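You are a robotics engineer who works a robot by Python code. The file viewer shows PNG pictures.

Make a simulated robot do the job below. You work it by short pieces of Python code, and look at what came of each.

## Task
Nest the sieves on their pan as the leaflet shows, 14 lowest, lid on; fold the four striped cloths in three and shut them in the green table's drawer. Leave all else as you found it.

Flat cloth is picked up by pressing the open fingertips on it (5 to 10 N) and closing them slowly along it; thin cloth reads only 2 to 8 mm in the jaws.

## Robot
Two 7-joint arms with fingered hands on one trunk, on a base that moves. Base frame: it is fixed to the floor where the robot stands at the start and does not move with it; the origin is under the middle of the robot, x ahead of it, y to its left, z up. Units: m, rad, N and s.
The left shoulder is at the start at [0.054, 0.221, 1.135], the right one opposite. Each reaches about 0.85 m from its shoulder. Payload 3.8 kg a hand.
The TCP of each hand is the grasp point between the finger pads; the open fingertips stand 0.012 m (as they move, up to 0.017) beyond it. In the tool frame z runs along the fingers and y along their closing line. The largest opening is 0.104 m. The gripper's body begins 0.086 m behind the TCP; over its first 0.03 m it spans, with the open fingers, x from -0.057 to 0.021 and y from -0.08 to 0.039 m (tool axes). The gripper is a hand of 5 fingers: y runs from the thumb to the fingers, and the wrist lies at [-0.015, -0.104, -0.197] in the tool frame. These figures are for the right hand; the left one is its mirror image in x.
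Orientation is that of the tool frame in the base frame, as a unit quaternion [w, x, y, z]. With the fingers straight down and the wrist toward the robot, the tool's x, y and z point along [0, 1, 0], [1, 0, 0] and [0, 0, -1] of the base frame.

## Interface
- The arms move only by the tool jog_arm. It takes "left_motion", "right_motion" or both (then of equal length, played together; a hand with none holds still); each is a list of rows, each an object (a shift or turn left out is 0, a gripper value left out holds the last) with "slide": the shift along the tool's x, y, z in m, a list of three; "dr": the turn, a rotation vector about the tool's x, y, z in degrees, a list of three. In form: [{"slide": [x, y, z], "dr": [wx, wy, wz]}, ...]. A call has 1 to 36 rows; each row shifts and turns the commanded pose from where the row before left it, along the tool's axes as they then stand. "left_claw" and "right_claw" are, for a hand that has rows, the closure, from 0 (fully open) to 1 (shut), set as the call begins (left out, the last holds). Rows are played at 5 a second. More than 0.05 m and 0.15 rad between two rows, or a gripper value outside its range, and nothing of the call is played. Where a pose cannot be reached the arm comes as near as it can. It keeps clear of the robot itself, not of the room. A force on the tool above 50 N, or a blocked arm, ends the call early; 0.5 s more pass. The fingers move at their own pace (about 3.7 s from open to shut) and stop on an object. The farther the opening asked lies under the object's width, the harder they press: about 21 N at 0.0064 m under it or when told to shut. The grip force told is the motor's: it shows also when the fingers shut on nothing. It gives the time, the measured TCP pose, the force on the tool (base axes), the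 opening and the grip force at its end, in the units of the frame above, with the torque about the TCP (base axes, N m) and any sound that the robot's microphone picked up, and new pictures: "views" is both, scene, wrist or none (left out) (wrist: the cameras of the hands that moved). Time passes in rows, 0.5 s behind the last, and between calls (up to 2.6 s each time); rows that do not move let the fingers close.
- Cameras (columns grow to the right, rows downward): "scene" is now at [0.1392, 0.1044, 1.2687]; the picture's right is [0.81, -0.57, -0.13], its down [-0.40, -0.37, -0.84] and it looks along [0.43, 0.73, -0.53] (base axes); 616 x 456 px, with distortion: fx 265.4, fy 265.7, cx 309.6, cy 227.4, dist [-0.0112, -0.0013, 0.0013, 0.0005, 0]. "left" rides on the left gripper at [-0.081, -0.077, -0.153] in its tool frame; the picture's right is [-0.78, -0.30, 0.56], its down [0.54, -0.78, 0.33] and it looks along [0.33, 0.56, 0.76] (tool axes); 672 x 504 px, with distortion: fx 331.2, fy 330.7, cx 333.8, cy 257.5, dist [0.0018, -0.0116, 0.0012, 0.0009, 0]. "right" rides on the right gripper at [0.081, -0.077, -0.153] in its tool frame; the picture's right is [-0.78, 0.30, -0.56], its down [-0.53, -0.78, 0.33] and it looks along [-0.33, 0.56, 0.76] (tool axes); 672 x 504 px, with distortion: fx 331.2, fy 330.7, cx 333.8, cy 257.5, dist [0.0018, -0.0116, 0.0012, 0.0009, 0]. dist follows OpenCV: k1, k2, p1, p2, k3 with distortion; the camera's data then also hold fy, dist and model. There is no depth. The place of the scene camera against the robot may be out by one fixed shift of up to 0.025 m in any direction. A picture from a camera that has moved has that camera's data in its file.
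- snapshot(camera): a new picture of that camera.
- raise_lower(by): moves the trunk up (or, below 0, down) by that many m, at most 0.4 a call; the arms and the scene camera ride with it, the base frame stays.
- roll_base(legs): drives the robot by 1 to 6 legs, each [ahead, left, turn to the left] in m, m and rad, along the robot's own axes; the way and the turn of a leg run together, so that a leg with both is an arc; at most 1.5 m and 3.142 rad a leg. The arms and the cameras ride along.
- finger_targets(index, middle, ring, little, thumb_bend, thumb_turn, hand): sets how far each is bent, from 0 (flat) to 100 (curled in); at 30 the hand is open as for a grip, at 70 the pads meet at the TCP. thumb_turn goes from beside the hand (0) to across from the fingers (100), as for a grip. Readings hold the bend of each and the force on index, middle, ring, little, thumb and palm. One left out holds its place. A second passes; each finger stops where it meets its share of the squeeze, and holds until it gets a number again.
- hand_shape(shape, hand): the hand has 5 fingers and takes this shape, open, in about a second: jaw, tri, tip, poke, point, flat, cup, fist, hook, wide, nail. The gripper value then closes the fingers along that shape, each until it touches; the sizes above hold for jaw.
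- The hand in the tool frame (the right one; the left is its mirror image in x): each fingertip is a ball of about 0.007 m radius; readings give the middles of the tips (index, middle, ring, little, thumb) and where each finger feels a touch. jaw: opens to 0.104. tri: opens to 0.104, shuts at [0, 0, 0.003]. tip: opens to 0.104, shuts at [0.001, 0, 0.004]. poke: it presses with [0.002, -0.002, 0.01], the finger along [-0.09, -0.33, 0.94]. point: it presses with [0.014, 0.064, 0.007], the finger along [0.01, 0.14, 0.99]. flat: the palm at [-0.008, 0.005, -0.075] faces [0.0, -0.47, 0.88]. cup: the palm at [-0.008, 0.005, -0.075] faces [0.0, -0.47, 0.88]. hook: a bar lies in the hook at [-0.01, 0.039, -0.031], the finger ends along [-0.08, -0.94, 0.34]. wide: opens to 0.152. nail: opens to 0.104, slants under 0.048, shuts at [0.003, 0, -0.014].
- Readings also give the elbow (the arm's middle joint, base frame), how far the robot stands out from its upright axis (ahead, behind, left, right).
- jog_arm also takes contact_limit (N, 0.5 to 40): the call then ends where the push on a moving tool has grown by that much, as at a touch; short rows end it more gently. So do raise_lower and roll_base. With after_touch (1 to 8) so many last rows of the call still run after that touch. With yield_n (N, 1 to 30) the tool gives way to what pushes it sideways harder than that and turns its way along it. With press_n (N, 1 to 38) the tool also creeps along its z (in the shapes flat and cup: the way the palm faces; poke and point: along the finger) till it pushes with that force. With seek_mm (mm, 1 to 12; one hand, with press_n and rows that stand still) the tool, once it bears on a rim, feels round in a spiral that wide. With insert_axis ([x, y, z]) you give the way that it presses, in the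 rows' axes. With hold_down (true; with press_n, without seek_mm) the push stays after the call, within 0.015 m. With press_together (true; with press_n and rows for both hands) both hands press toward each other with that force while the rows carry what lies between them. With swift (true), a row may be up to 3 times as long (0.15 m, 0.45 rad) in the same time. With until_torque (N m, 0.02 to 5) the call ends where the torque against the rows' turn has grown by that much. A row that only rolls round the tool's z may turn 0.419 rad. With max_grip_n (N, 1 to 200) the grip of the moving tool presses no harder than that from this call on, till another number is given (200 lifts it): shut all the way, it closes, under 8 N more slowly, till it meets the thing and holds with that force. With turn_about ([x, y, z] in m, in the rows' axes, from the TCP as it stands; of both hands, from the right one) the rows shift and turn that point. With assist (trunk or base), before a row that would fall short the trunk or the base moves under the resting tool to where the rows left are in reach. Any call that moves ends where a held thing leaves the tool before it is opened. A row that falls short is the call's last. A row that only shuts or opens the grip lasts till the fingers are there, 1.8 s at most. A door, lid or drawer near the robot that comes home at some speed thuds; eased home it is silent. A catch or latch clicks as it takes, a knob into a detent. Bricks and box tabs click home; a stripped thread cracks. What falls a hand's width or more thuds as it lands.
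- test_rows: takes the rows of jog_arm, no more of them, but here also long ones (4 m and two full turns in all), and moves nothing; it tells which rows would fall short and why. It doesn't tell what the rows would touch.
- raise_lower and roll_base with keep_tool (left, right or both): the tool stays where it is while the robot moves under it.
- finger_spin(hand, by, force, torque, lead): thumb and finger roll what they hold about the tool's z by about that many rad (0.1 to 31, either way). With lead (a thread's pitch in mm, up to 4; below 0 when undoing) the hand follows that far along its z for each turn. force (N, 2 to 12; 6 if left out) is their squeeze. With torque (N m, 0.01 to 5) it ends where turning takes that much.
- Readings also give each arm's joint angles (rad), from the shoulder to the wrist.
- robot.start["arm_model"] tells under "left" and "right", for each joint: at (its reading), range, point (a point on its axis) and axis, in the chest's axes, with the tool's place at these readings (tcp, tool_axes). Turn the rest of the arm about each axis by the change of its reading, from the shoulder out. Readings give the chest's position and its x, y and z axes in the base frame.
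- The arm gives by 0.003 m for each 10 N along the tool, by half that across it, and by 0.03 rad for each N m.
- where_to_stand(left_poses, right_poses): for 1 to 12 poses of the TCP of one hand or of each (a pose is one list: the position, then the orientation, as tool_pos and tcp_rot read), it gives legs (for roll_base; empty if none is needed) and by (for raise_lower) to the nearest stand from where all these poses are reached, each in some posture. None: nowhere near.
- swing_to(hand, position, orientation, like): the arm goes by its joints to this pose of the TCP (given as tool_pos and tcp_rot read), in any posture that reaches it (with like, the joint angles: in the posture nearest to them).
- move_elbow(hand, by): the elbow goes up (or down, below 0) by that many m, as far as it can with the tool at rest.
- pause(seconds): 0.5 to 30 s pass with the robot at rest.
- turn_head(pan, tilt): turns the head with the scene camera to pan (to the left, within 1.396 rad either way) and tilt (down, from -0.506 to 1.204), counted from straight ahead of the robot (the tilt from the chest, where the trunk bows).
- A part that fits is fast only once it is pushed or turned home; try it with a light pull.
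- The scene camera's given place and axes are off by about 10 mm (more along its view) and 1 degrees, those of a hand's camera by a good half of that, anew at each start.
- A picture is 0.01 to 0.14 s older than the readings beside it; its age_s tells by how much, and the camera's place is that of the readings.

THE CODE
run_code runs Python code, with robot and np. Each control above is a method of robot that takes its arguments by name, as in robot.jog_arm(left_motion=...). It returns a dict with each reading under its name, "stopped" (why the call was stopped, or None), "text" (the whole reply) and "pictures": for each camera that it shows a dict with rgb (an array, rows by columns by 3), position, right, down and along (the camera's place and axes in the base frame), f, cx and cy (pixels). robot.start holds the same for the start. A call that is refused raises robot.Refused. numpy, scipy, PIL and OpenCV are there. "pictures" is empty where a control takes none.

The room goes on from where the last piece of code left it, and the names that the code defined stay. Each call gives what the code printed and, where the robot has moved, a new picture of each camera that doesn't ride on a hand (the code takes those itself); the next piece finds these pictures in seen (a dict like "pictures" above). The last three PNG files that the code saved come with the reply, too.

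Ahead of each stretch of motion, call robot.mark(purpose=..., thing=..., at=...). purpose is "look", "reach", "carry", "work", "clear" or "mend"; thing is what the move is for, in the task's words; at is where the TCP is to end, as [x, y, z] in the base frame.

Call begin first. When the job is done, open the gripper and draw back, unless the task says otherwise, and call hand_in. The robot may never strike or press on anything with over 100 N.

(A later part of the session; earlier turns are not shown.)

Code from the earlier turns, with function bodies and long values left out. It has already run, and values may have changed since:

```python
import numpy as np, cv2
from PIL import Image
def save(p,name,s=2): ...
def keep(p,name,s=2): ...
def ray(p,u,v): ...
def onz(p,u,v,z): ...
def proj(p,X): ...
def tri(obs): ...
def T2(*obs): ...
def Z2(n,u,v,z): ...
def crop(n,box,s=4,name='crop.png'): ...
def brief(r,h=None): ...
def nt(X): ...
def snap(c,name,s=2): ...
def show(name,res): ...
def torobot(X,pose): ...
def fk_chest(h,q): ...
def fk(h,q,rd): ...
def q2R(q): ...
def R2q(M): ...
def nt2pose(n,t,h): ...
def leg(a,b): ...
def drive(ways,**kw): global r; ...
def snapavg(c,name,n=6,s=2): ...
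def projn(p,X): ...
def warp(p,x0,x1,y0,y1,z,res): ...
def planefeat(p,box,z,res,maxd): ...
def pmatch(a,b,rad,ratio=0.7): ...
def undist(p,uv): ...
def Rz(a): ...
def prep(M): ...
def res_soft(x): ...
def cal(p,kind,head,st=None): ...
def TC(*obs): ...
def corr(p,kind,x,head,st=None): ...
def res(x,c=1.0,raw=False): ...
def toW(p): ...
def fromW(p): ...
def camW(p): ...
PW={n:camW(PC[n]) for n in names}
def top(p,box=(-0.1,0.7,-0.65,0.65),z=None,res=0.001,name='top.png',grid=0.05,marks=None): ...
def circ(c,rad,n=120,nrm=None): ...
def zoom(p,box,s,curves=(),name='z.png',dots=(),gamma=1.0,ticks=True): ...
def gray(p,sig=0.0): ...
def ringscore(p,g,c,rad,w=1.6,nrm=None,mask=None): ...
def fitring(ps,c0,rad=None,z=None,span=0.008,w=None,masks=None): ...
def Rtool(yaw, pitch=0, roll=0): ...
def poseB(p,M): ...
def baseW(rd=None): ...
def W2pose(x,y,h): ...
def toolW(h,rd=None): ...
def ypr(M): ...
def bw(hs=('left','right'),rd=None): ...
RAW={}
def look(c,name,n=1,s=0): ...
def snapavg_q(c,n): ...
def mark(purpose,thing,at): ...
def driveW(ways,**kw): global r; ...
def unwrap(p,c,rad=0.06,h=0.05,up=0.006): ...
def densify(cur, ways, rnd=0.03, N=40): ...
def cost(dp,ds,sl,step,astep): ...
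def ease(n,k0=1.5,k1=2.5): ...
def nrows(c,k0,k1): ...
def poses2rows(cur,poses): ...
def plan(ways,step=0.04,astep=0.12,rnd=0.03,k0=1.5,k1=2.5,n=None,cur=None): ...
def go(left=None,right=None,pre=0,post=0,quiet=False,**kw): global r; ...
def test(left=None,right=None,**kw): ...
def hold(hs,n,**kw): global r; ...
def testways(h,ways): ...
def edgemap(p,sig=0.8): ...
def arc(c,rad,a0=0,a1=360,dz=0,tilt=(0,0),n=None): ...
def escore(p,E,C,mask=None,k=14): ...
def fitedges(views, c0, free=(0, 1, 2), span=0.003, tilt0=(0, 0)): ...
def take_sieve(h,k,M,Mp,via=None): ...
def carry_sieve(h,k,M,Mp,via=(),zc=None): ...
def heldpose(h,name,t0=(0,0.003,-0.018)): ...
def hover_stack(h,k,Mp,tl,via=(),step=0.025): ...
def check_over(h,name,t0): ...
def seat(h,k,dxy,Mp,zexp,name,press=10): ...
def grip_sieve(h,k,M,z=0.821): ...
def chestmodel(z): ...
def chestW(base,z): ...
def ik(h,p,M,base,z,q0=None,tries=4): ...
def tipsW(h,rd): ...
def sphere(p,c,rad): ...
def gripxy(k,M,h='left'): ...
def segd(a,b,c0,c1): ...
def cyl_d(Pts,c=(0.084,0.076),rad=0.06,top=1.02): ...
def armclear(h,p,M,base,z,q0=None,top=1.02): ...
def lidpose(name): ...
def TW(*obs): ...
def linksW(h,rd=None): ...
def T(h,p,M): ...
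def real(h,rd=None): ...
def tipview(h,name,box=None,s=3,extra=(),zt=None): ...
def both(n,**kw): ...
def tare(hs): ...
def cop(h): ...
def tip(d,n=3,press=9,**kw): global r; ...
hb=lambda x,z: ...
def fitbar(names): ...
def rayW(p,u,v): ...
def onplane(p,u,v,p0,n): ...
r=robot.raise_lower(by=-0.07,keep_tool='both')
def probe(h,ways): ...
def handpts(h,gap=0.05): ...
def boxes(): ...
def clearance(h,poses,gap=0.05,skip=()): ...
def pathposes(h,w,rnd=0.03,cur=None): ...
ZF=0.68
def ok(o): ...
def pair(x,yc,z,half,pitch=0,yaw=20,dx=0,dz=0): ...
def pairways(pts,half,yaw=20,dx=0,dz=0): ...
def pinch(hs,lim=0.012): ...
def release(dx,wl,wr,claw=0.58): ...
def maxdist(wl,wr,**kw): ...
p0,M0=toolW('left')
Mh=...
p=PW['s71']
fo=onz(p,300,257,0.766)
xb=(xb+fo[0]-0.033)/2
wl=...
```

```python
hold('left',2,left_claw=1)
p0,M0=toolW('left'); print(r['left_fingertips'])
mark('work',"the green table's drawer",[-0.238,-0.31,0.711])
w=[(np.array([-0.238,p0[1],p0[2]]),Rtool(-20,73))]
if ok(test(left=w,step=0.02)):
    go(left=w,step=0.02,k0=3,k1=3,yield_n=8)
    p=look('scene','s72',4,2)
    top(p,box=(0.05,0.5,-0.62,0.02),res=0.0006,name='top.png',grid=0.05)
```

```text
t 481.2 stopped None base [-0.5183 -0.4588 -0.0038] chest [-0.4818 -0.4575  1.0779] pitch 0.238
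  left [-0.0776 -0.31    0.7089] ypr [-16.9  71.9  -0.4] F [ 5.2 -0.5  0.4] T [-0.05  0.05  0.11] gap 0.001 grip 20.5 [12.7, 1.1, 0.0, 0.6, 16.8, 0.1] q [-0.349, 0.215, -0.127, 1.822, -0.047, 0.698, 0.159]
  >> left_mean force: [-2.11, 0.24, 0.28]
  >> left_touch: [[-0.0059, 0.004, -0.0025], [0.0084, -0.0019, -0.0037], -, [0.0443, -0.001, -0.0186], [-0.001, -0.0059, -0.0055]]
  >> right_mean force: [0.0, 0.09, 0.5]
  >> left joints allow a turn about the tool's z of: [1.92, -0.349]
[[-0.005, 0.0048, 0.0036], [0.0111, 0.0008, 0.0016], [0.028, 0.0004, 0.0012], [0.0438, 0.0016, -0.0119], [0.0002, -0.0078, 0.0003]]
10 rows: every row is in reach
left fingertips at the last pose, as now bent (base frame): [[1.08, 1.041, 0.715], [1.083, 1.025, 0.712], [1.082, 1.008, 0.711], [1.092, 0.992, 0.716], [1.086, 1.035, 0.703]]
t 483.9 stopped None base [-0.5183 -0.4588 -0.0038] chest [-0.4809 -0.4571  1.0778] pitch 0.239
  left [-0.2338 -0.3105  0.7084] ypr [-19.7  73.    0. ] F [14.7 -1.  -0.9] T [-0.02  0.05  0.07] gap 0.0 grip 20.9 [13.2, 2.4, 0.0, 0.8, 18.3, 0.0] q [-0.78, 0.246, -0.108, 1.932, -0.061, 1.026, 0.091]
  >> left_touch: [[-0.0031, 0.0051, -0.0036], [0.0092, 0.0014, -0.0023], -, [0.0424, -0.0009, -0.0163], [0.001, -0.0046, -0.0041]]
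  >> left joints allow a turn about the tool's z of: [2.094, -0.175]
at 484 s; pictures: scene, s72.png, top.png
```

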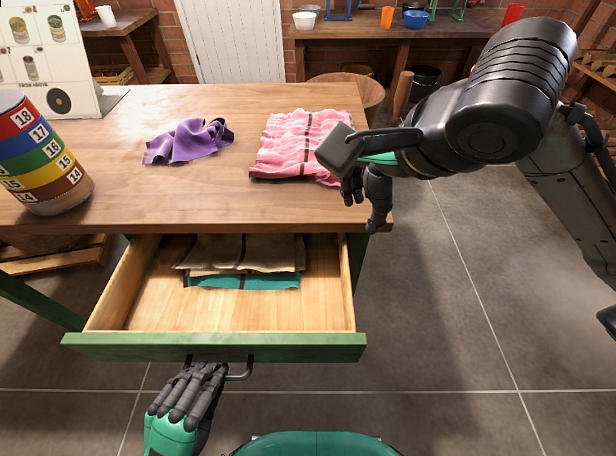

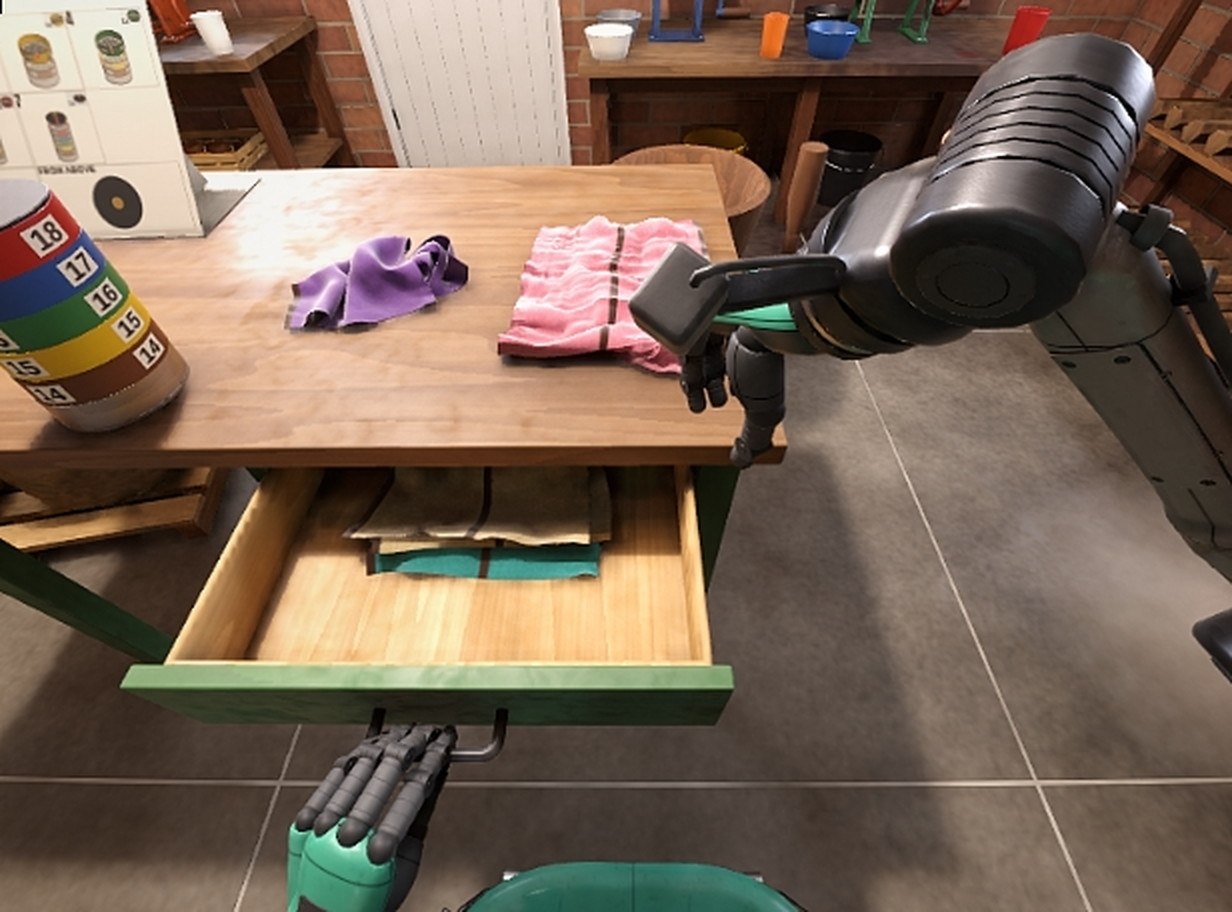

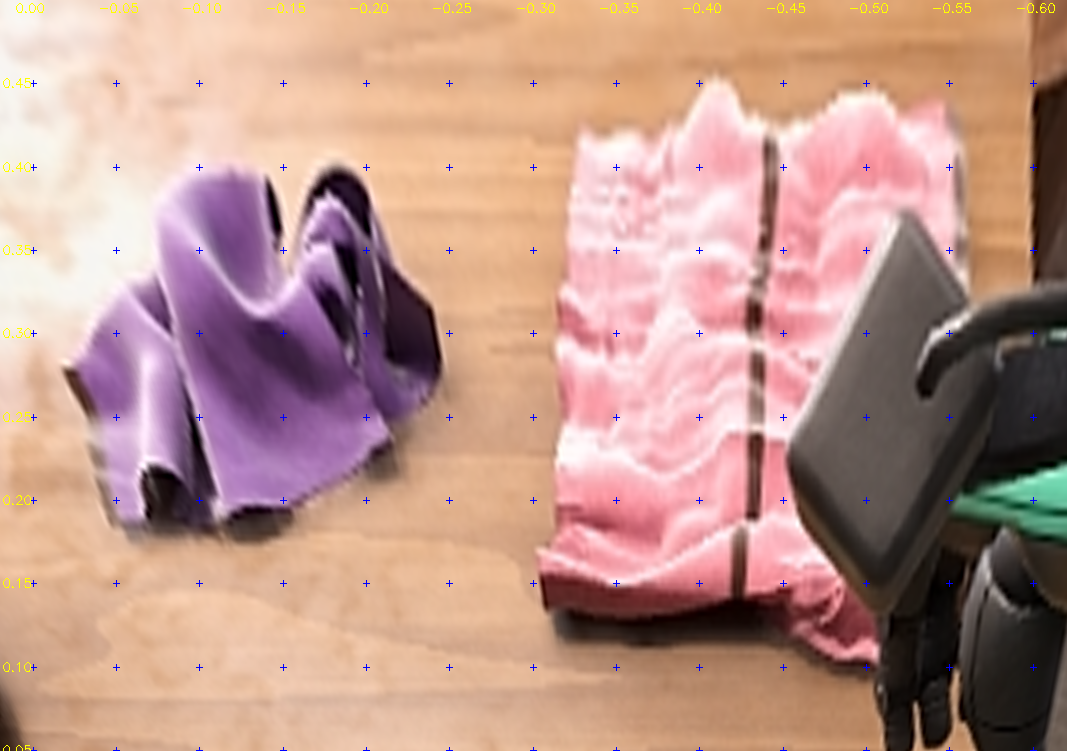

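```python
p=PW['s72']; fo=onz(p,300,345.5,0.766); fi=onz(p,300,331,0.758); print(fo,fi,'teal edge',onz(p,242,289.5,ZF+0.004),'cream flap',onz(p,238,270,0.722))
DOPEN=0.04-fo[0]
p0,M0=toolW('left')
ML_=Rtool(-20,-0.5); MR_=Rtool(20,-0.2)
wl=[(p0+[-0.025,0.008,0.004],Rtool(-21,73)),(p0+[-0.022,0.0,0.10],Rtool(-14,82)),(np.array([-0.13,-0.325,0.84]),Rtool(-10,72)),(np.array([0.04,-0.34,0.875]),Rtool(-14,42)),T('left',[0.188,-0.342,0.868],ML_)]
wr=[T('right',[0.10,-0.525,0.90],MR_),T('right',[0.186,-0.52,0.868],MR_)]
print(clearance('left',pathposes('left',wl,0.015)[3:],gap=0.036))
if ok(test(left=wl,right=wr,rnd=0.015)):
    mark('clear',"the green table's drawer",p0+[-0.022,0,0.10])
    hold('left',2,left_claw=0.68)
    mark('reach','the pink striped cloth',[0.19,-0.43,0.815])
    go(left=wl,right=wr,rnd=0.015,left_claw=0.58,right_claw=0.58)
    both('88'); Image.fromarray(np.hstack([RAW['l88'][0]['rgb'],RAW['r88'][0]['rgb']]).astype(np.uint8)).save('z2.png')
```

```text
[-0.2089 -0.4279  0.766 ] [-0.185 -0.427  0.758] teal edge [-0.0773 -0.303   0.684 ] cream flap [-0.0541 -0.299   0.722 ]
{'top': (0.039, 43, 3), 'front': (0.007, 0, 1), 'lw': (0.155, 0, 10), 'rw': (0.142, 38, 13), 'stack': np.float64(0.259)}
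19 rows: every row is in reach
left fingertips at the last pose, as now bent (base frame): [[0.664, 0.96, 0.861], [0.667, 0.948, 0.865], [0.668, 0.931, 0.865], [0.665, 0.916, 0.878], [0.678, 0.957, 0.864]]
right fingertips at the last pose, as now bent (base frame): [[0.595, 1.106, 0.864], [0.585, 1.12, 0.864], [0.575, 1.133, 0.867], [0.564, 1.144, 0.88], [0.638, 1.144, 0.865]]
t 486.7 stopped None base [-0.5183 -0.4588 -0.0038] chest [-0.4827 -0.4575  1.0779] pitch 0.237
  left [-0.2328 -0.3103  0.7078] ypr [-19.5  73.1  -0.2] F [ 0.4 -1.1  0.2] T [-0.01  0.05  0.12] gap 0.0337 grip 0.1 [0.0, 0.0, 0.0, 0.0, 0.1, 0.1] q [-0.771, 0.248, -0.108, 1.927, -0.061, 1.025, 0.093]
  >> left_mean force: [-1.48, -0.14, 0.06]
  >> right_mean force: [0.23, -0.05, 0.1]
  >> left joints allow a turn about the tool's z of: [2.094, -0.175]
t 491.8 stopped None base [-0.5183 -0.4588 -0.0038] chest [-0.4826 -0.4574  1.0782] pitch 0.236
  left [ 0.1788 -0.3468  0.8658] ypr [-20.4  -0.3   0.3] F [ 0.2 -0.4  0.4] T [0.05 0.04 0.02] gap 0.0428 grip 0.0 [0.1, 0.1, 0.0, 0.0, 0.1, 0.0] q [1.187, 0.202, -0.442, 1.283, 0.51, -1.45, 0.049]
  right [ 0.1903 -0.5243  0.8669] ypr [20.  -0.2  0.2] F [-0.2 -0.1  0.4] T [-0.02 -0.03  0.  ] gap 0.0428 grip 0.1 [0.1, 0.0, 0.0, 0.1, 0.0, 0.0] q [1.36, 0.23, -0.754, 1.15, 0.693, -1.318, 0.223]
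  >> left joints allow a turn about the tool's z of: [1.047, -1.571]
  >> right joints allow a turn about the tool's z of: [1.396, -0.873]
at 492 s; pictures: scene, z1.png, z2.png
```

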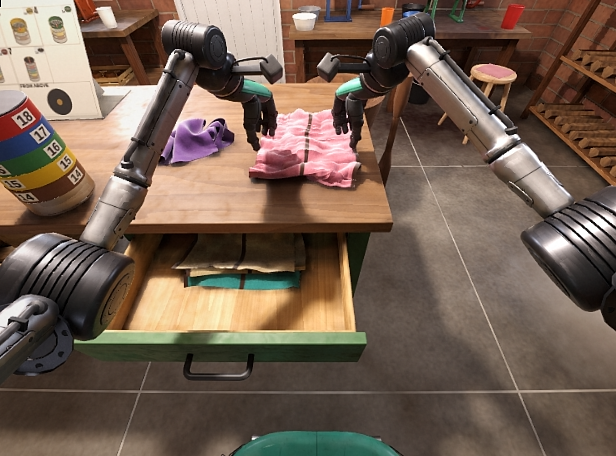

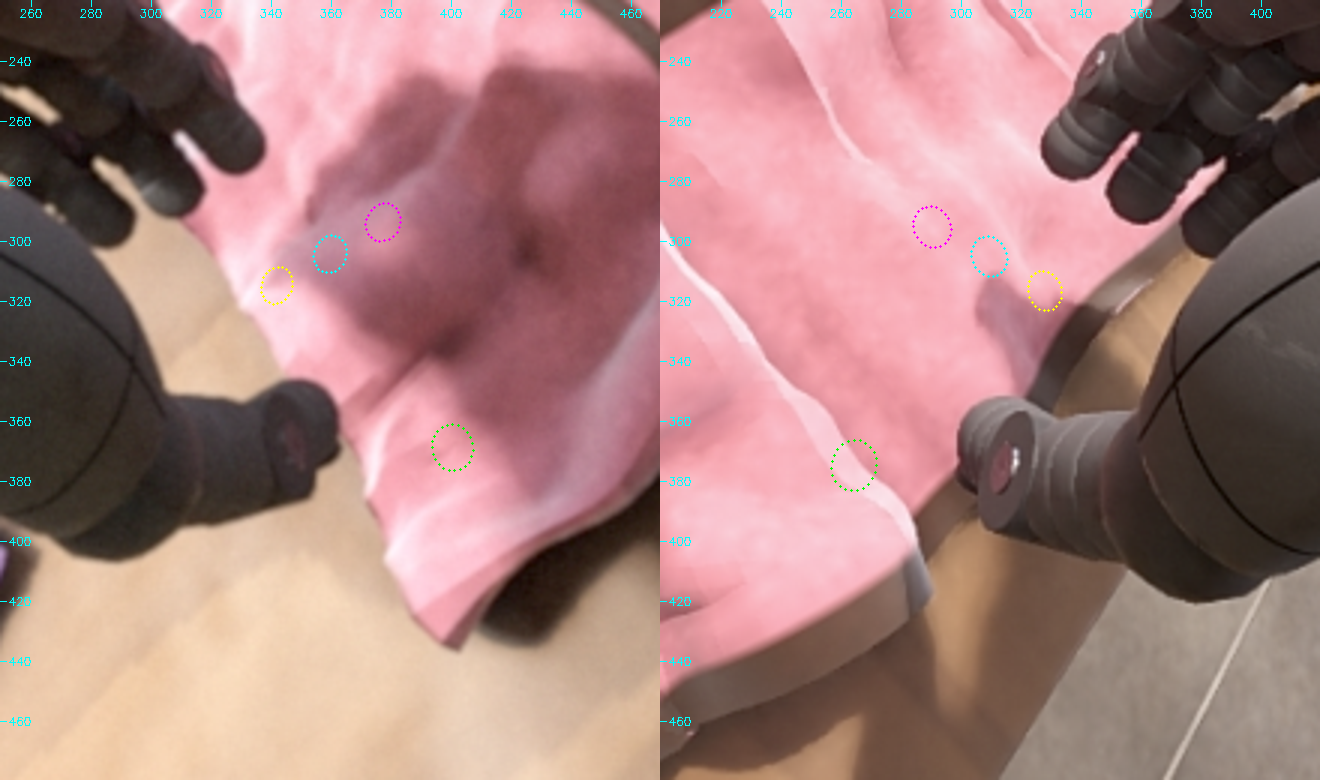

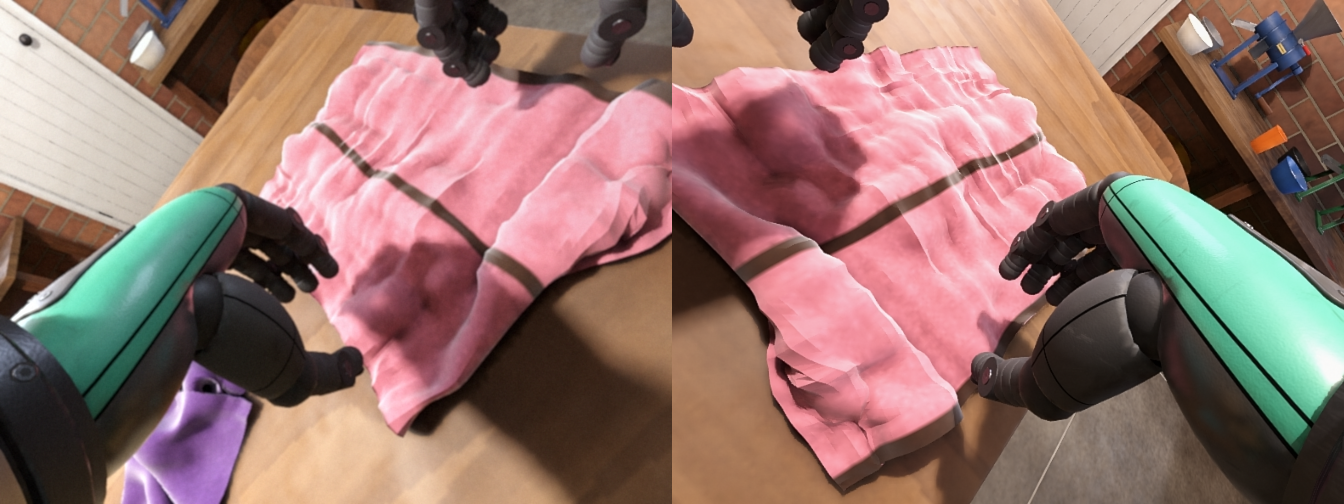

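```python
go(left=[T('left',[0.197,-0.343,0.85],ML_),T('left',[0.196,-0.343,0.8215],ML_)],right=[T('right',[0.199,-0.519,0.85],MR_),T('right',[0.195,-0.519,0.8215],MR_)],step=0.02,rnd=0.01)
a=np.hstack([tipview('left','l89'),tipview('right','r89')])
pinch(['left','right'],lim=0.015)
Image.fromarray(a).save('z2.png'); both('90'); print(real('left'),real('right'))
```

```text
t 493.2 stopped None base [-0.5183 -0.4588 -0.0038] chest [-0.4824 -0.4574  1.0777] pitch 0.237
  left [ 0.1947 -0.3459  0.8158] ypr [-19.9  -0.6  -0.4] F [ 0.3 -0.1  0.5] T [0.03 0.06 0.  ] gap 0.0428 grip 0.1 [0.0, 0.0, 0.0, 0.0, 0.0, 0.0] q [1.182, 0.216, -0.515, 1.157, 0.552, -1.3, 0.047]
  right [ 0.1994 -0.5232  0.8196] ypr [20.  -0.3 -0. ] F [-0.3  0.1  0.2] T [-0.01 -0.04 -0.01] gap 0.0428 grip 0.1 [0.0, 0.1, 0.0, 0.1, 0.0, 0.0] q [1.314, 0.206, -0.771, 1.066, 0.668, -1.211, 0.195]
  >> left joints allow a turn about the tool's z of: [0.873, -1.396]
  >> right joints allow a turn about the tool's z of: [1.222, -0.698]
t 494.6 stopped None base [-0.5183 -0.4588 -0.0038] chest [-0.4843 -0.4574  1.0776] pitch 0.235
  left [ 0.1944 -0.3463  0.8114] ypr [-19.9  -0.3  -0.2] F [0.9 0.3 8.4] T [0.12 0.11 0.  ] gap 0.0432 grip 0.0 [0.0, 0.0, 0.0, 0.1, 0.1, 0.1] q [1.175, 0.213, -0.517, 1.147, 0.548, -1.285, 0.044]
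  right [ 0.1992 -0.523   0.8153] ypr [20.   0.1 -0.1] F [ 0.7 -0.8  8.8] T [-0.04  0.01  0.  ] gap 0.0442 grip 0.1 [0.0, 0.0, 0.0, 0.1, 0.0, 0.0] q [1.306, 0.202, -0.773, 1.058, 0.661, -1.194, 0.192]
  >> left_mean force: [-0.72, -0.06, 5.11]
  >> right_mean force: [-0.61, 0.21, 5.19]
  >> left joints allow a turn about the tool's z of: [0.873, -1.396]
  >> right joints allow a turn about the tool's z of: [1.222, -0.698]
left F [0.615  0.3489 7.9   ] centre of pressure in tool x,y (mm) [  8.7 -10.3] gap 0.0432
right F [ 0.9971 -0.8977  8.6   ] centre of pressure in tool x,y (mm) [ 0.4 -7.3] gap 0.0442
t 498.5 stopped None base [-0.5183 -0.4588 -0.0038] chest [-0.4846 -0.4574  1.0776] pitch 0.235
  left [ 0.1938 -0.3474  0.8121] ypr [-20.1  -0.1  -0.3] F [ 1.4 -1.1  7.9] T [ 0.06  0.08 -0.01] gap 0.0 grip 20.9 [0.0, 0.0, 0.1, 0.0, 0.0, 0.1] q [1.171, 0.215, -0.515, 1.154, 0.548, -1.285, 0.045]
  right [ 0.1992 -0.5218  0.8158] ypr [20.   0.2 -0. ] F [-2.   0.7 10.1] T [-0.07  0.02 -0.05] gap 0.0 grip 20.6 [0.0, 0.0, 0.1, 0.0, 0.0, 0.1] q [1.306, 0.201, -0.771, 1.058, 0.661, -1.196, 0.194]
  >> left_mean force: [-0.31, 0.97, 8.7]
  >> right_mean force: [1.53, -0.65, 9.03]
  >> left joints allow a turn about the tool's z of: [0.873, -1.396]
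  >> right joints allow a turn about the tool's z of: [1.222, -0.698]
left [[-0.0071, 0.0016, 0.0044], [0.0105, 0.0034, 0.004], [0.0273, 0.0001, 0.0001], [0.0424, 0.0023, -0.0118], [-0.0003, -0.0109, 0.0028]]
right [[0.0053, 0.0007, 0.0041], [-0.011, 0.0034, 0.0038], [-0.0282, -0.0001, -0.0009], [-0.0423, 0.0014, -0.0122], [-0.0002, -0.013, 0.0024]]
[ 0.1948 -0.3445  0.8181] [ 0.1945 -0.5176  0.8168]
at 499 s; pictures: scene, z2.png, z1.png
```

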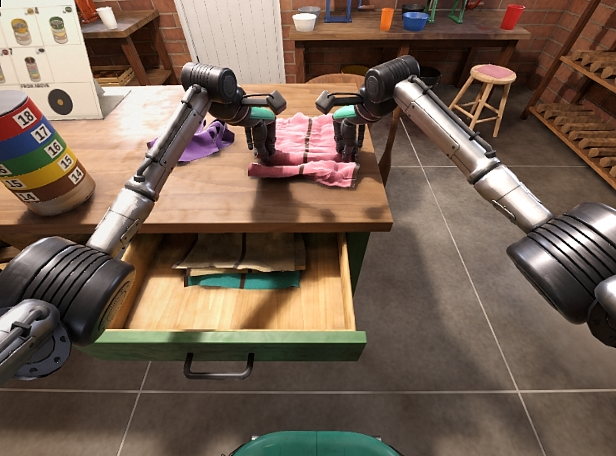

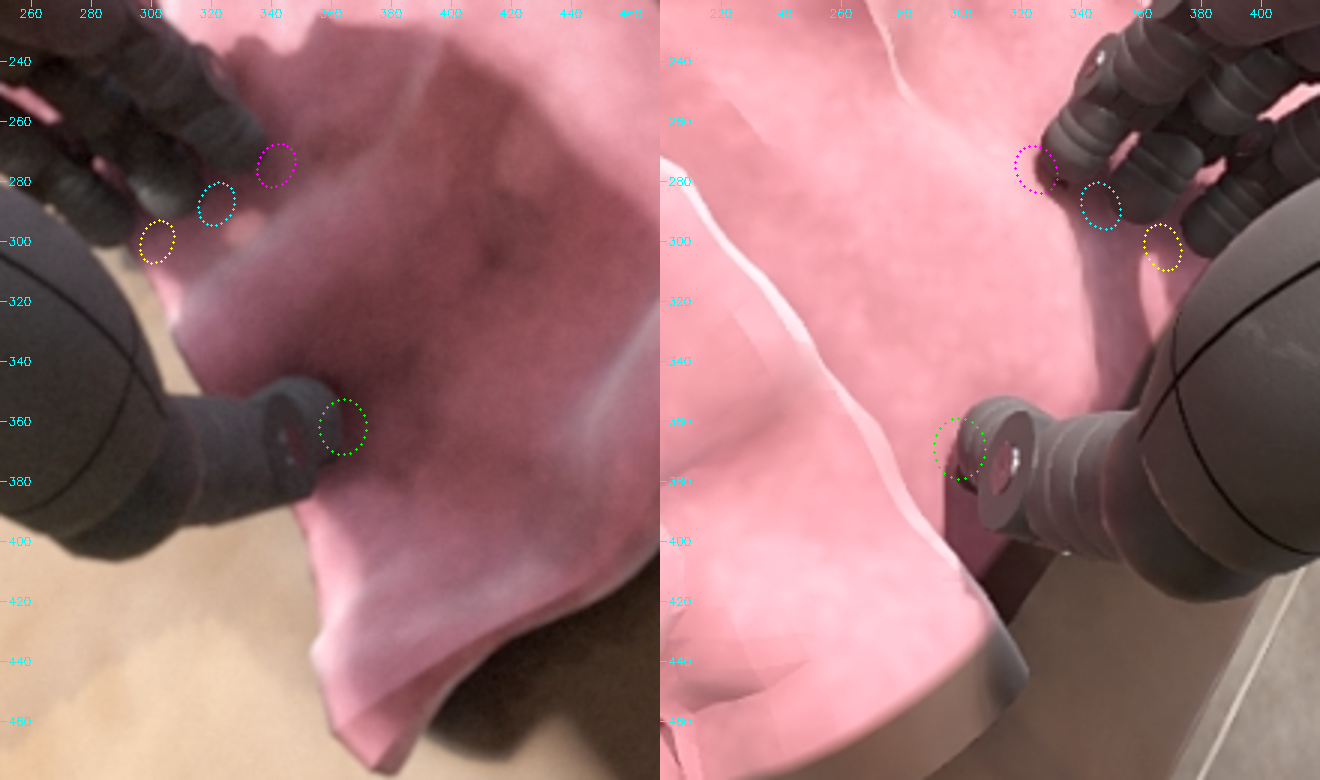

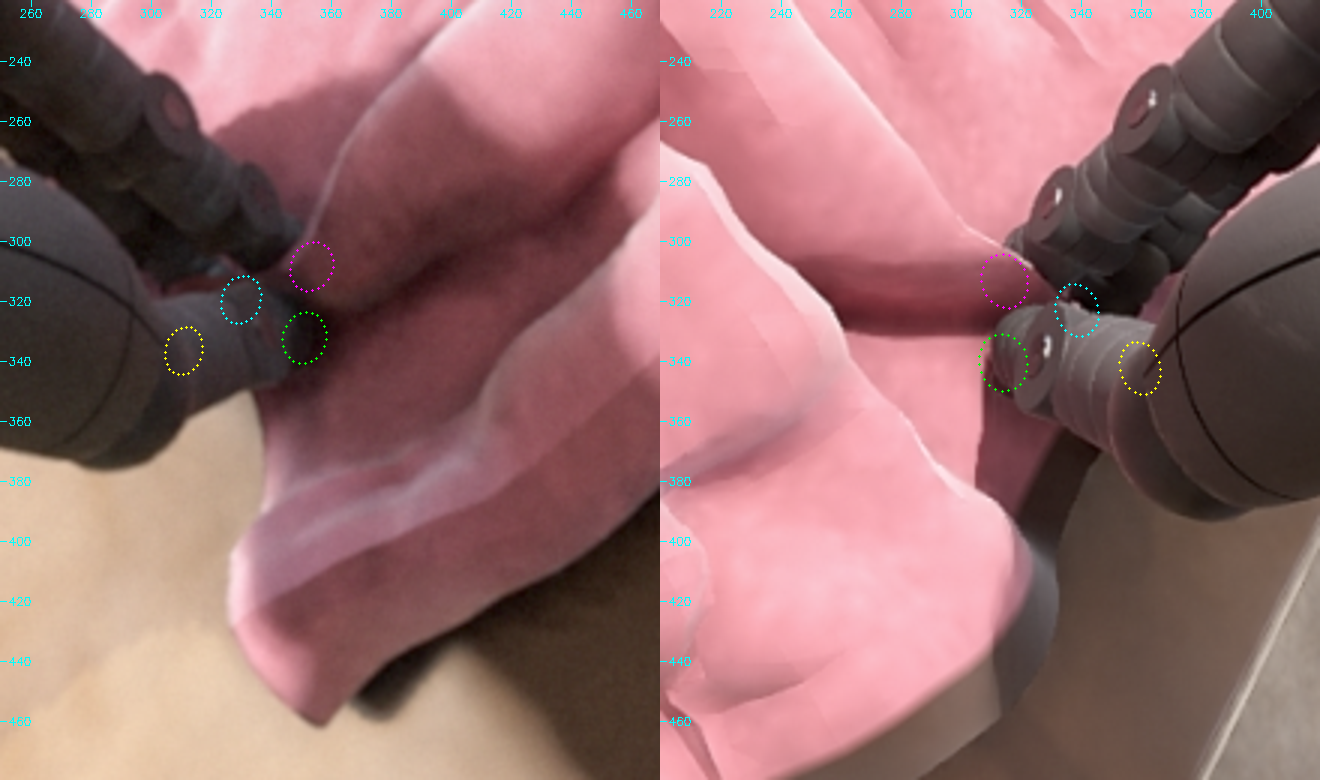

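```python
yc=-0.431; half=0.088
W_=pairways([(0.188,yc,0.865,0),(0.165,yc,0.96,8),(0.10,yc,1.07,18)],half)
mark('carry','the pink striped cloth',[-0.066,-0.30,0.71])
if ok(test(**W_,step=0.028)):
    go(**W_,step=0.028,k0=3,k1=3)
    p=look('scene','s73',3,2)
    a=look('left','l91',2,0); b=look('right','r91',2,0)
    Image.fromarray((255*(np.hstack([RAW['l91'][0]['rgb'],RAW['r91'][0]['rgb']])/255.)**0.75).astype(np.uint8)).save('z1.png')
```

```text
12 rows: every row is in reach
left fingertips at the last pose, as now bent (base frame): [[0.742, 0.986, 1.055], [0.739, 0.968, 1.055], [0.742, 0.951, 1.058], [0.743, 0.937, 1.07], [0.754, 0.978, 1.052]]
right fingertips at the last pose, as now bent (base frame): [[0.695, 1.142, 1.06], [0.683, 1.155, 1.061], [0.677, 1.171, 1.064], [0.672, 1.184, 1.076], [0.703, 1.155, 1.057]]
t 501.5 stopped None base [-0.5183 -0.4588 -0.0038] chest [-0.4825 -0.4571  1.0778] pitch 0.237
  left [ 0.103  -0.3463  1.0575] ypr [-19.8  17.6  -0.1] F [ 0.1 -0.3  0.1] T [0.05 0.05 0.03] gap 0.0 grip 21.1 [0.0, 0.1, 0.0, 0.1, 0.0, 0.1] q [1.258, 0.321, -0.349, 1.819, 0.599, -1.672, 0.251]
  right [ 0.1058 -0.5237  1.0644] ypr [20.1 17.4 -0.1] F [ 0.3 -1.1  0.5] T [0.11 0.08 0.12] gap 0.0 grip 20.7 [0.0, 0.1, 0.1, 0.1, 0.0, 0.1] q [1.417, 0.38, -0.597, 1.752, 0.696, -1.574, 0.436]
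  >> left joints allow a turn about the tool's z of: [2.094, -0.873]
  >> right joints allow a turn about the tool's z of: [2.443, -2.094]
at 502 s; pictures: scene, s73.png, z1.png
```

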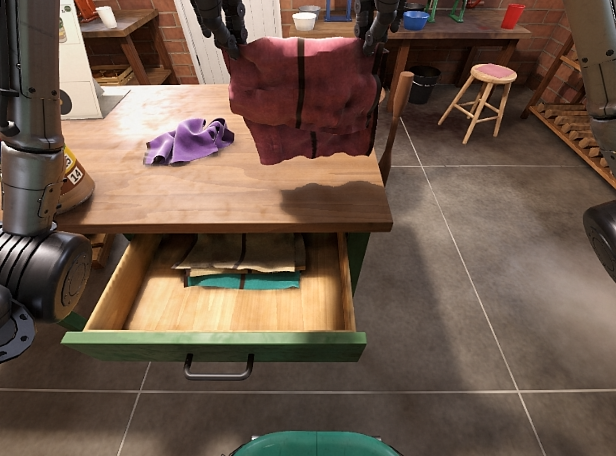

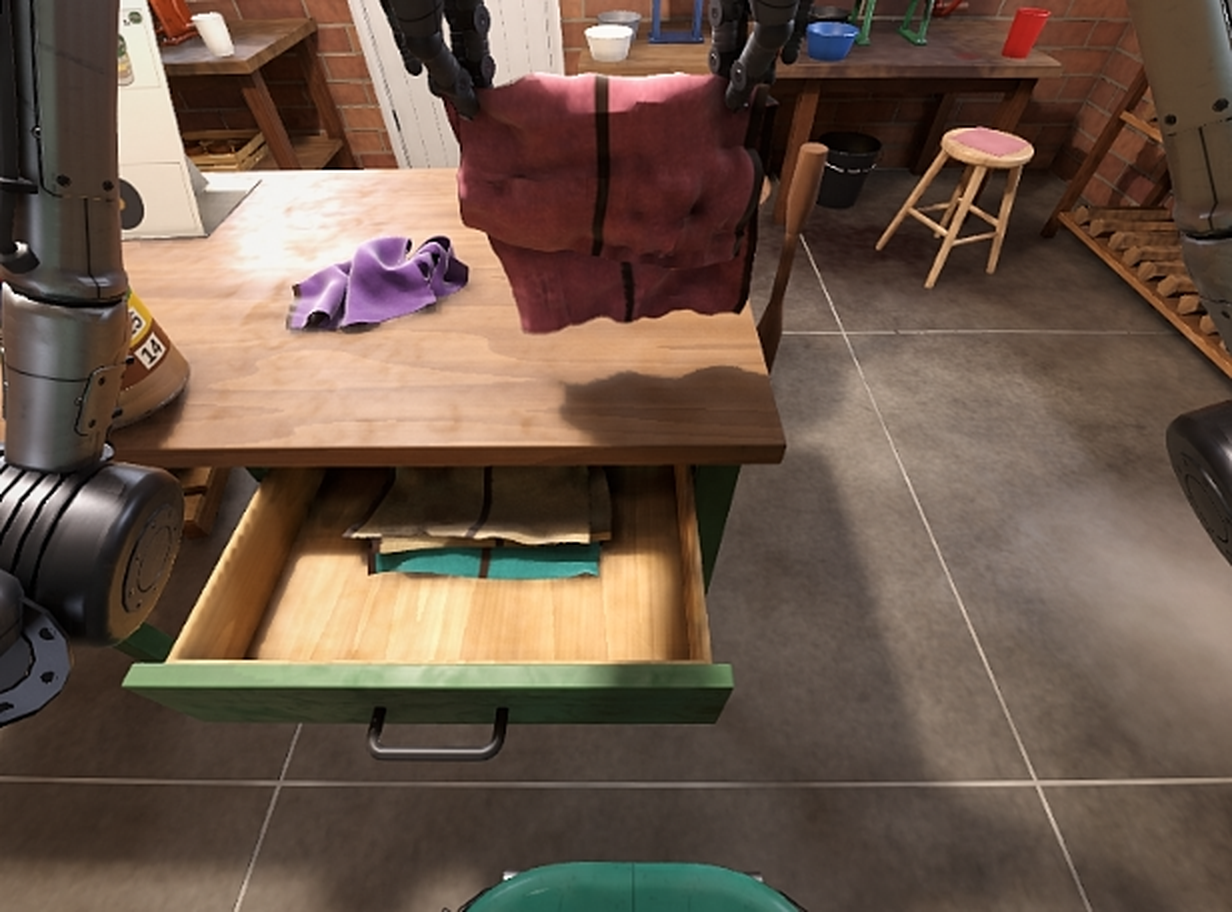

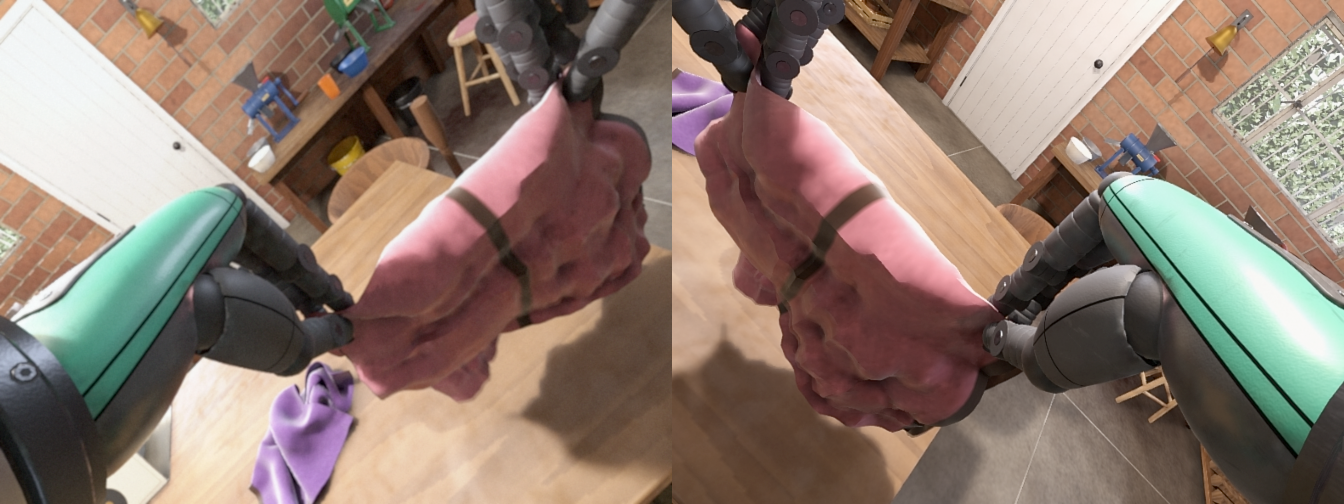

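```python
print(baseW() if callable(baseW) else baseW)
print(real('left'),real('right'))
```

```text
[-0.5183 -0.4588 -0.0038]
[ 0.1023 -0.3428  1.0632] [ 0.1009 -0.5196  1.0644]
at 502 s; pictures: none, as the robot has not moved
```

```python
look('scene','s74',3,2)
look('left','l92',2,1); look('right','r92',2,1)
Image.fromarray(np.hstack([PW['l92']['rgb'],PW['r92']['rgb']])).save('z1.png')
print({k:v for k,v in r.items() if k not in('pictures','text')})
```

```text
{'stopped': None, 'time_s': 501.5, 'left_tool_pos': [0.7442, 0.9786, 1.0575], 'left_tcp_rot': [-0.103, -0.671, 0.725, 0.113], 'left_ft_force': [-0.2, 0.3, 0.1], 'left_torque': [-0.04, -0.06, 0.03], 'left_finger_gap': 0.0, 'left_finger_force': 21.1, 'left_shape': 'jaw', 'left_bend': [70.0, 71.0, 72.0, 72.0, 69.0, 100.0], 'left_finger forces': [0.0, 0.1, 0.0, 0.1, 0.0, 0.1], 'left_fingertips': [[-0.0071, 0.0016, 0.0044], [0.0105, 0.0034, 0.004], [0.0273, 0.0001, 0.0001], [0.0424, 0.0023, -0.0118], [-0.0003, -0.0109, 0.0028]], 'left_joint angles': [1.258, 0.321, -0.349, 1.819, 0.599, -1.672, 0.251], 'left_elbow': [1.0759, 0.8719, 0.946], 'right_tool_pos': [0.6943, 1.1489, 1.0644], 'right_tcp_rot': [0.134, 0.879, -0.453, -0.07], 'right_ft_force': [-0.6, 1.0, 0.5], 'right_torque': [-0.08, -0.11, 0.12], 'right_finger_gap': 0.0, 'right_finger_force': 20.7, 'right_shape': 'jaw', 'right_bend': [70.0, 70.0, 72.0, 72.0, 67.0, 100.0], 'right_finger forces': [0.0, 0.1, 0.1, 0.1, 0.0, 0.1], 'right_fingertips': [[0.0053, 0.0007, 0.0041], [-0.0097, 0.0036, 0.0049], [-0.0282, -0.0001, -0.0009], [-0.0423, 0.0014, -0.0122], [0.0005, -0.0115, 0.003]], 'right_joint angles': [1.417, 0.38, -0.597, 1.752, 0.696, -1.574, 0.436], 'right_elbow': [0.9031, 1.466, 0.986], "left joints allow a turn about the tool's z of": [2.094, -0.873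], "right joints allow a turn about the tool's z of": [2.443, -2.094], 'trunk travel left (down, up)': [-0.156, 0.301], 'robot x, y, heading': [1.3132, 1.2524, -2.876], 'stands out': [0.66, 0.37, 0.37, 0.39], 'chest position': [1.2791, 1.2413, 1.0778], 'chest axes': [[-0.9386, -0.2531, -0.2345], [0.2604, -0.9655, 0.0], [-0.2265, -0.0611, 0.9721]], 'head pan, tilt': [0.002, 0.649]}
at 505 s; pictures: l92.png, r92.png, z1.png
```

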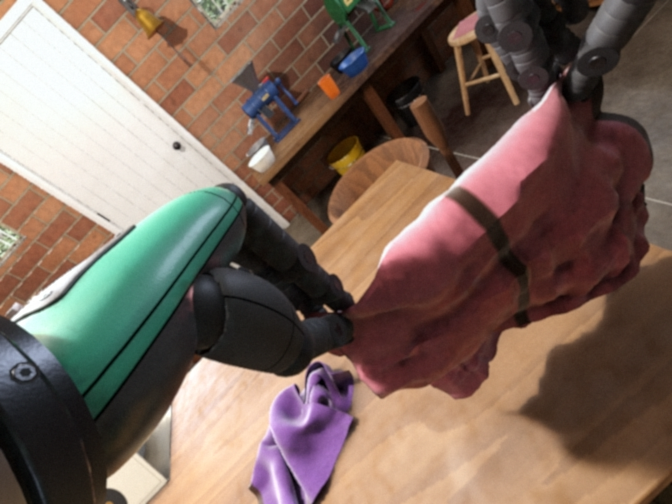

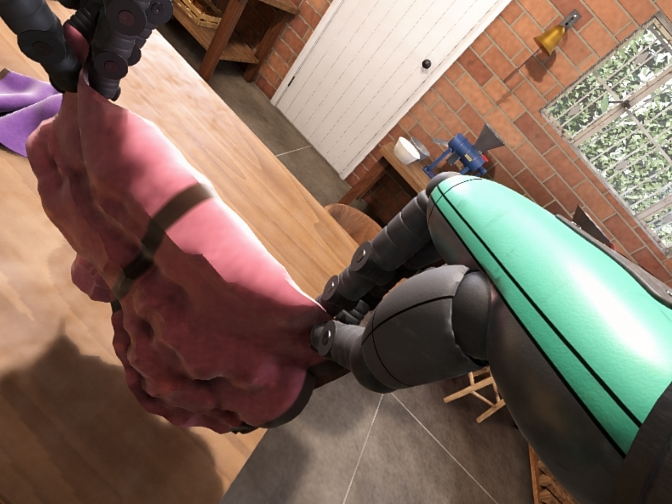

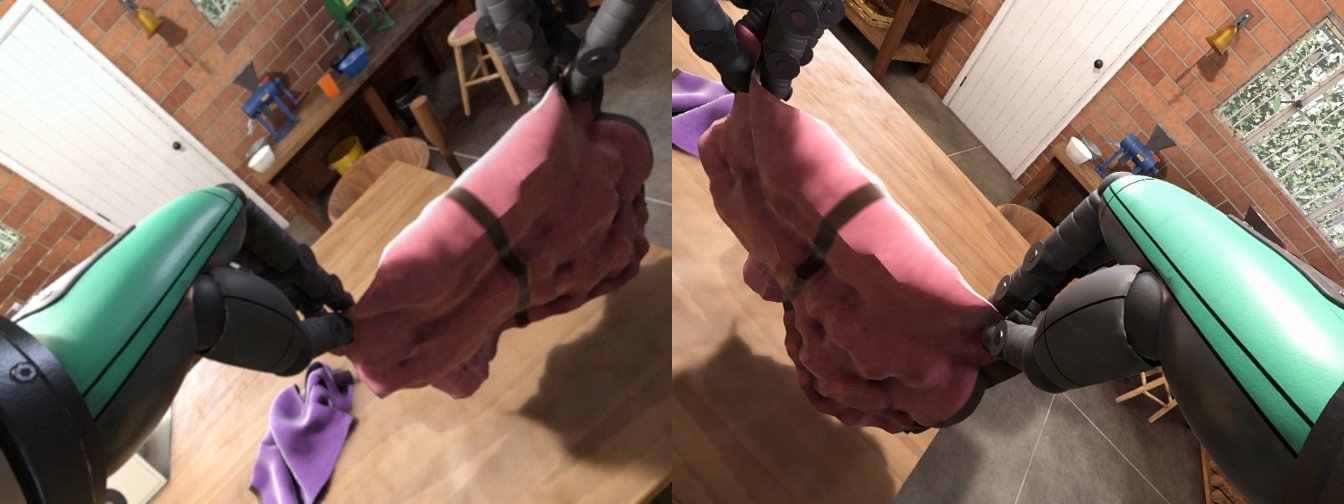

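```python
p=PW['s74']
cur=[np.array([[0.10,y,z] for y in np.linspace(-0.31,-0.55,25)]) for z in (1.064,0.964,0.864,0.802)]
zoom(p,(220,30,420,200),6,cur,'z1.png',gamma=0.8)
save(p,'s74.png',2)
for u,v in [(262,165),(314,160),(370,156),(298,127)]:
    print(onplane(p,u,v,[0.10,0,0],[1,0,0]) if True else '')
```

```text
[ 0.1    -0.3491  0.8601]
[ 0.1    -0.4512  0.871 ]
[ 0.1    -0.5578  0.8794]
[ 0.1    -0.4233  0.9399]
at 505 s; pictures: z1.png, s74.png
```

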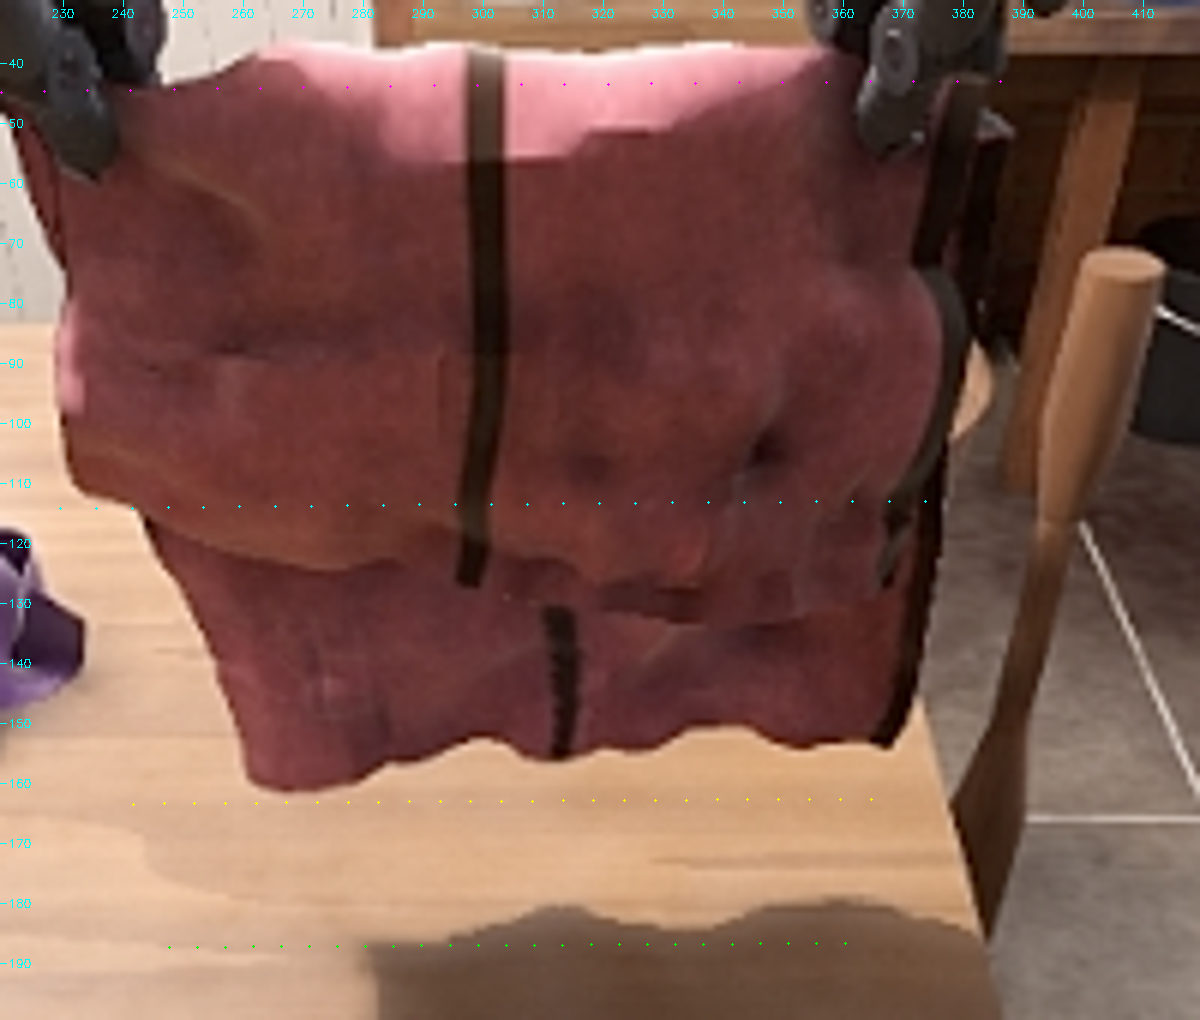

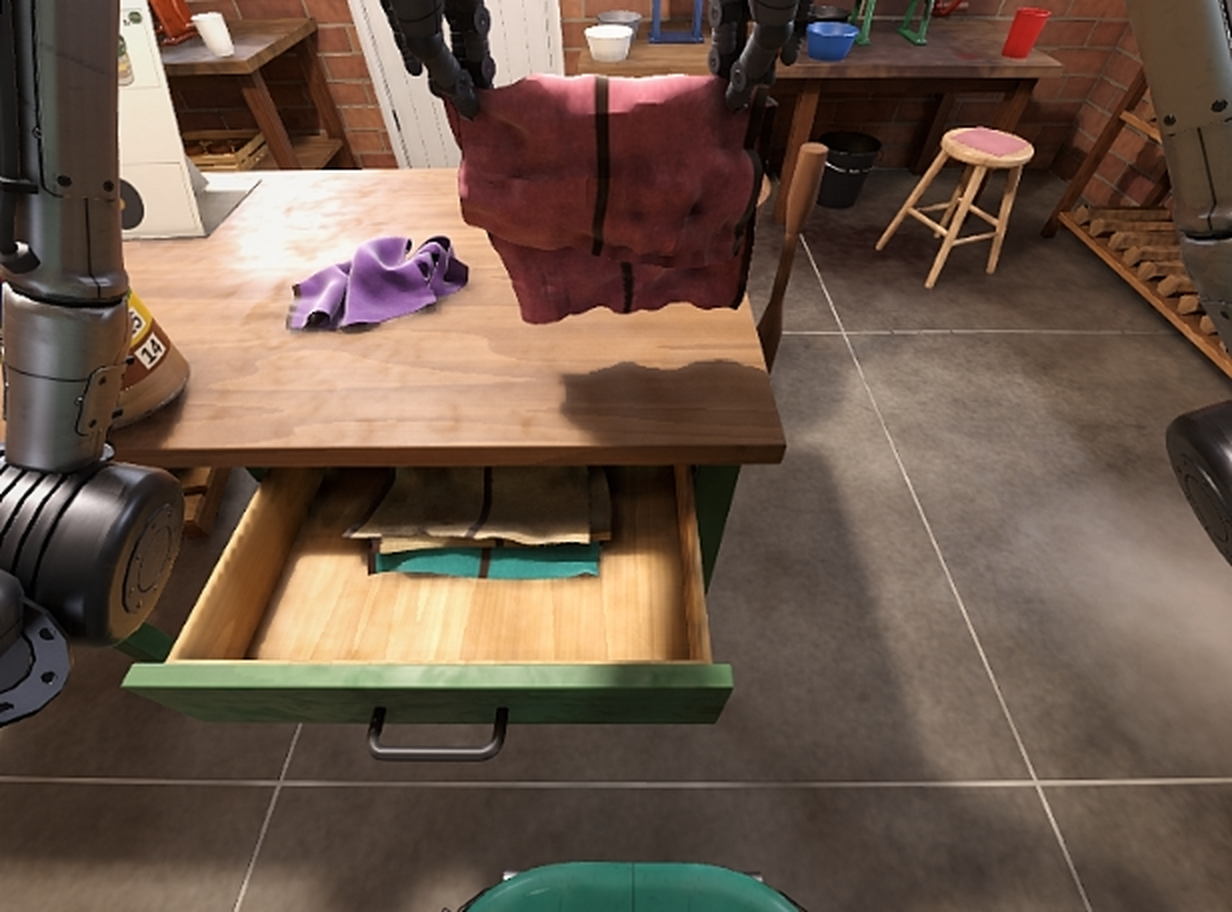

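```python
print(TW(('s74',266,161),('l92',463,398),('r92',95,299)))
print(TW(('s74',297.5,127),('l92',522,325),('r92',119,295)))
print(TW(('s74',300.5,38),('l92',456,190),('r92',208,190)))
a=zoom(PW['l92'],(330,250,660,420),3,name=None,gamma=0.7); b=zoom(PW['r92'],(20,200,350,450),3,name=None,gamma=0.7)
Image.fromarray(np.vstack([a,b])).save('z1.png')
```

```text
(array([ 0.1307, -0.3572,  0.8384]), [0.0093, 0.0106, 0.0178])
(array([ 0.0837, -0.4213,  0.95  ]), [0.0022, 0.0025, 0.0038])
(array([ 0.0859, -0.4337,  1.0742]), [0.0011, 0.0004, 0.0007])
at 505 s; pictures: z1.png
```

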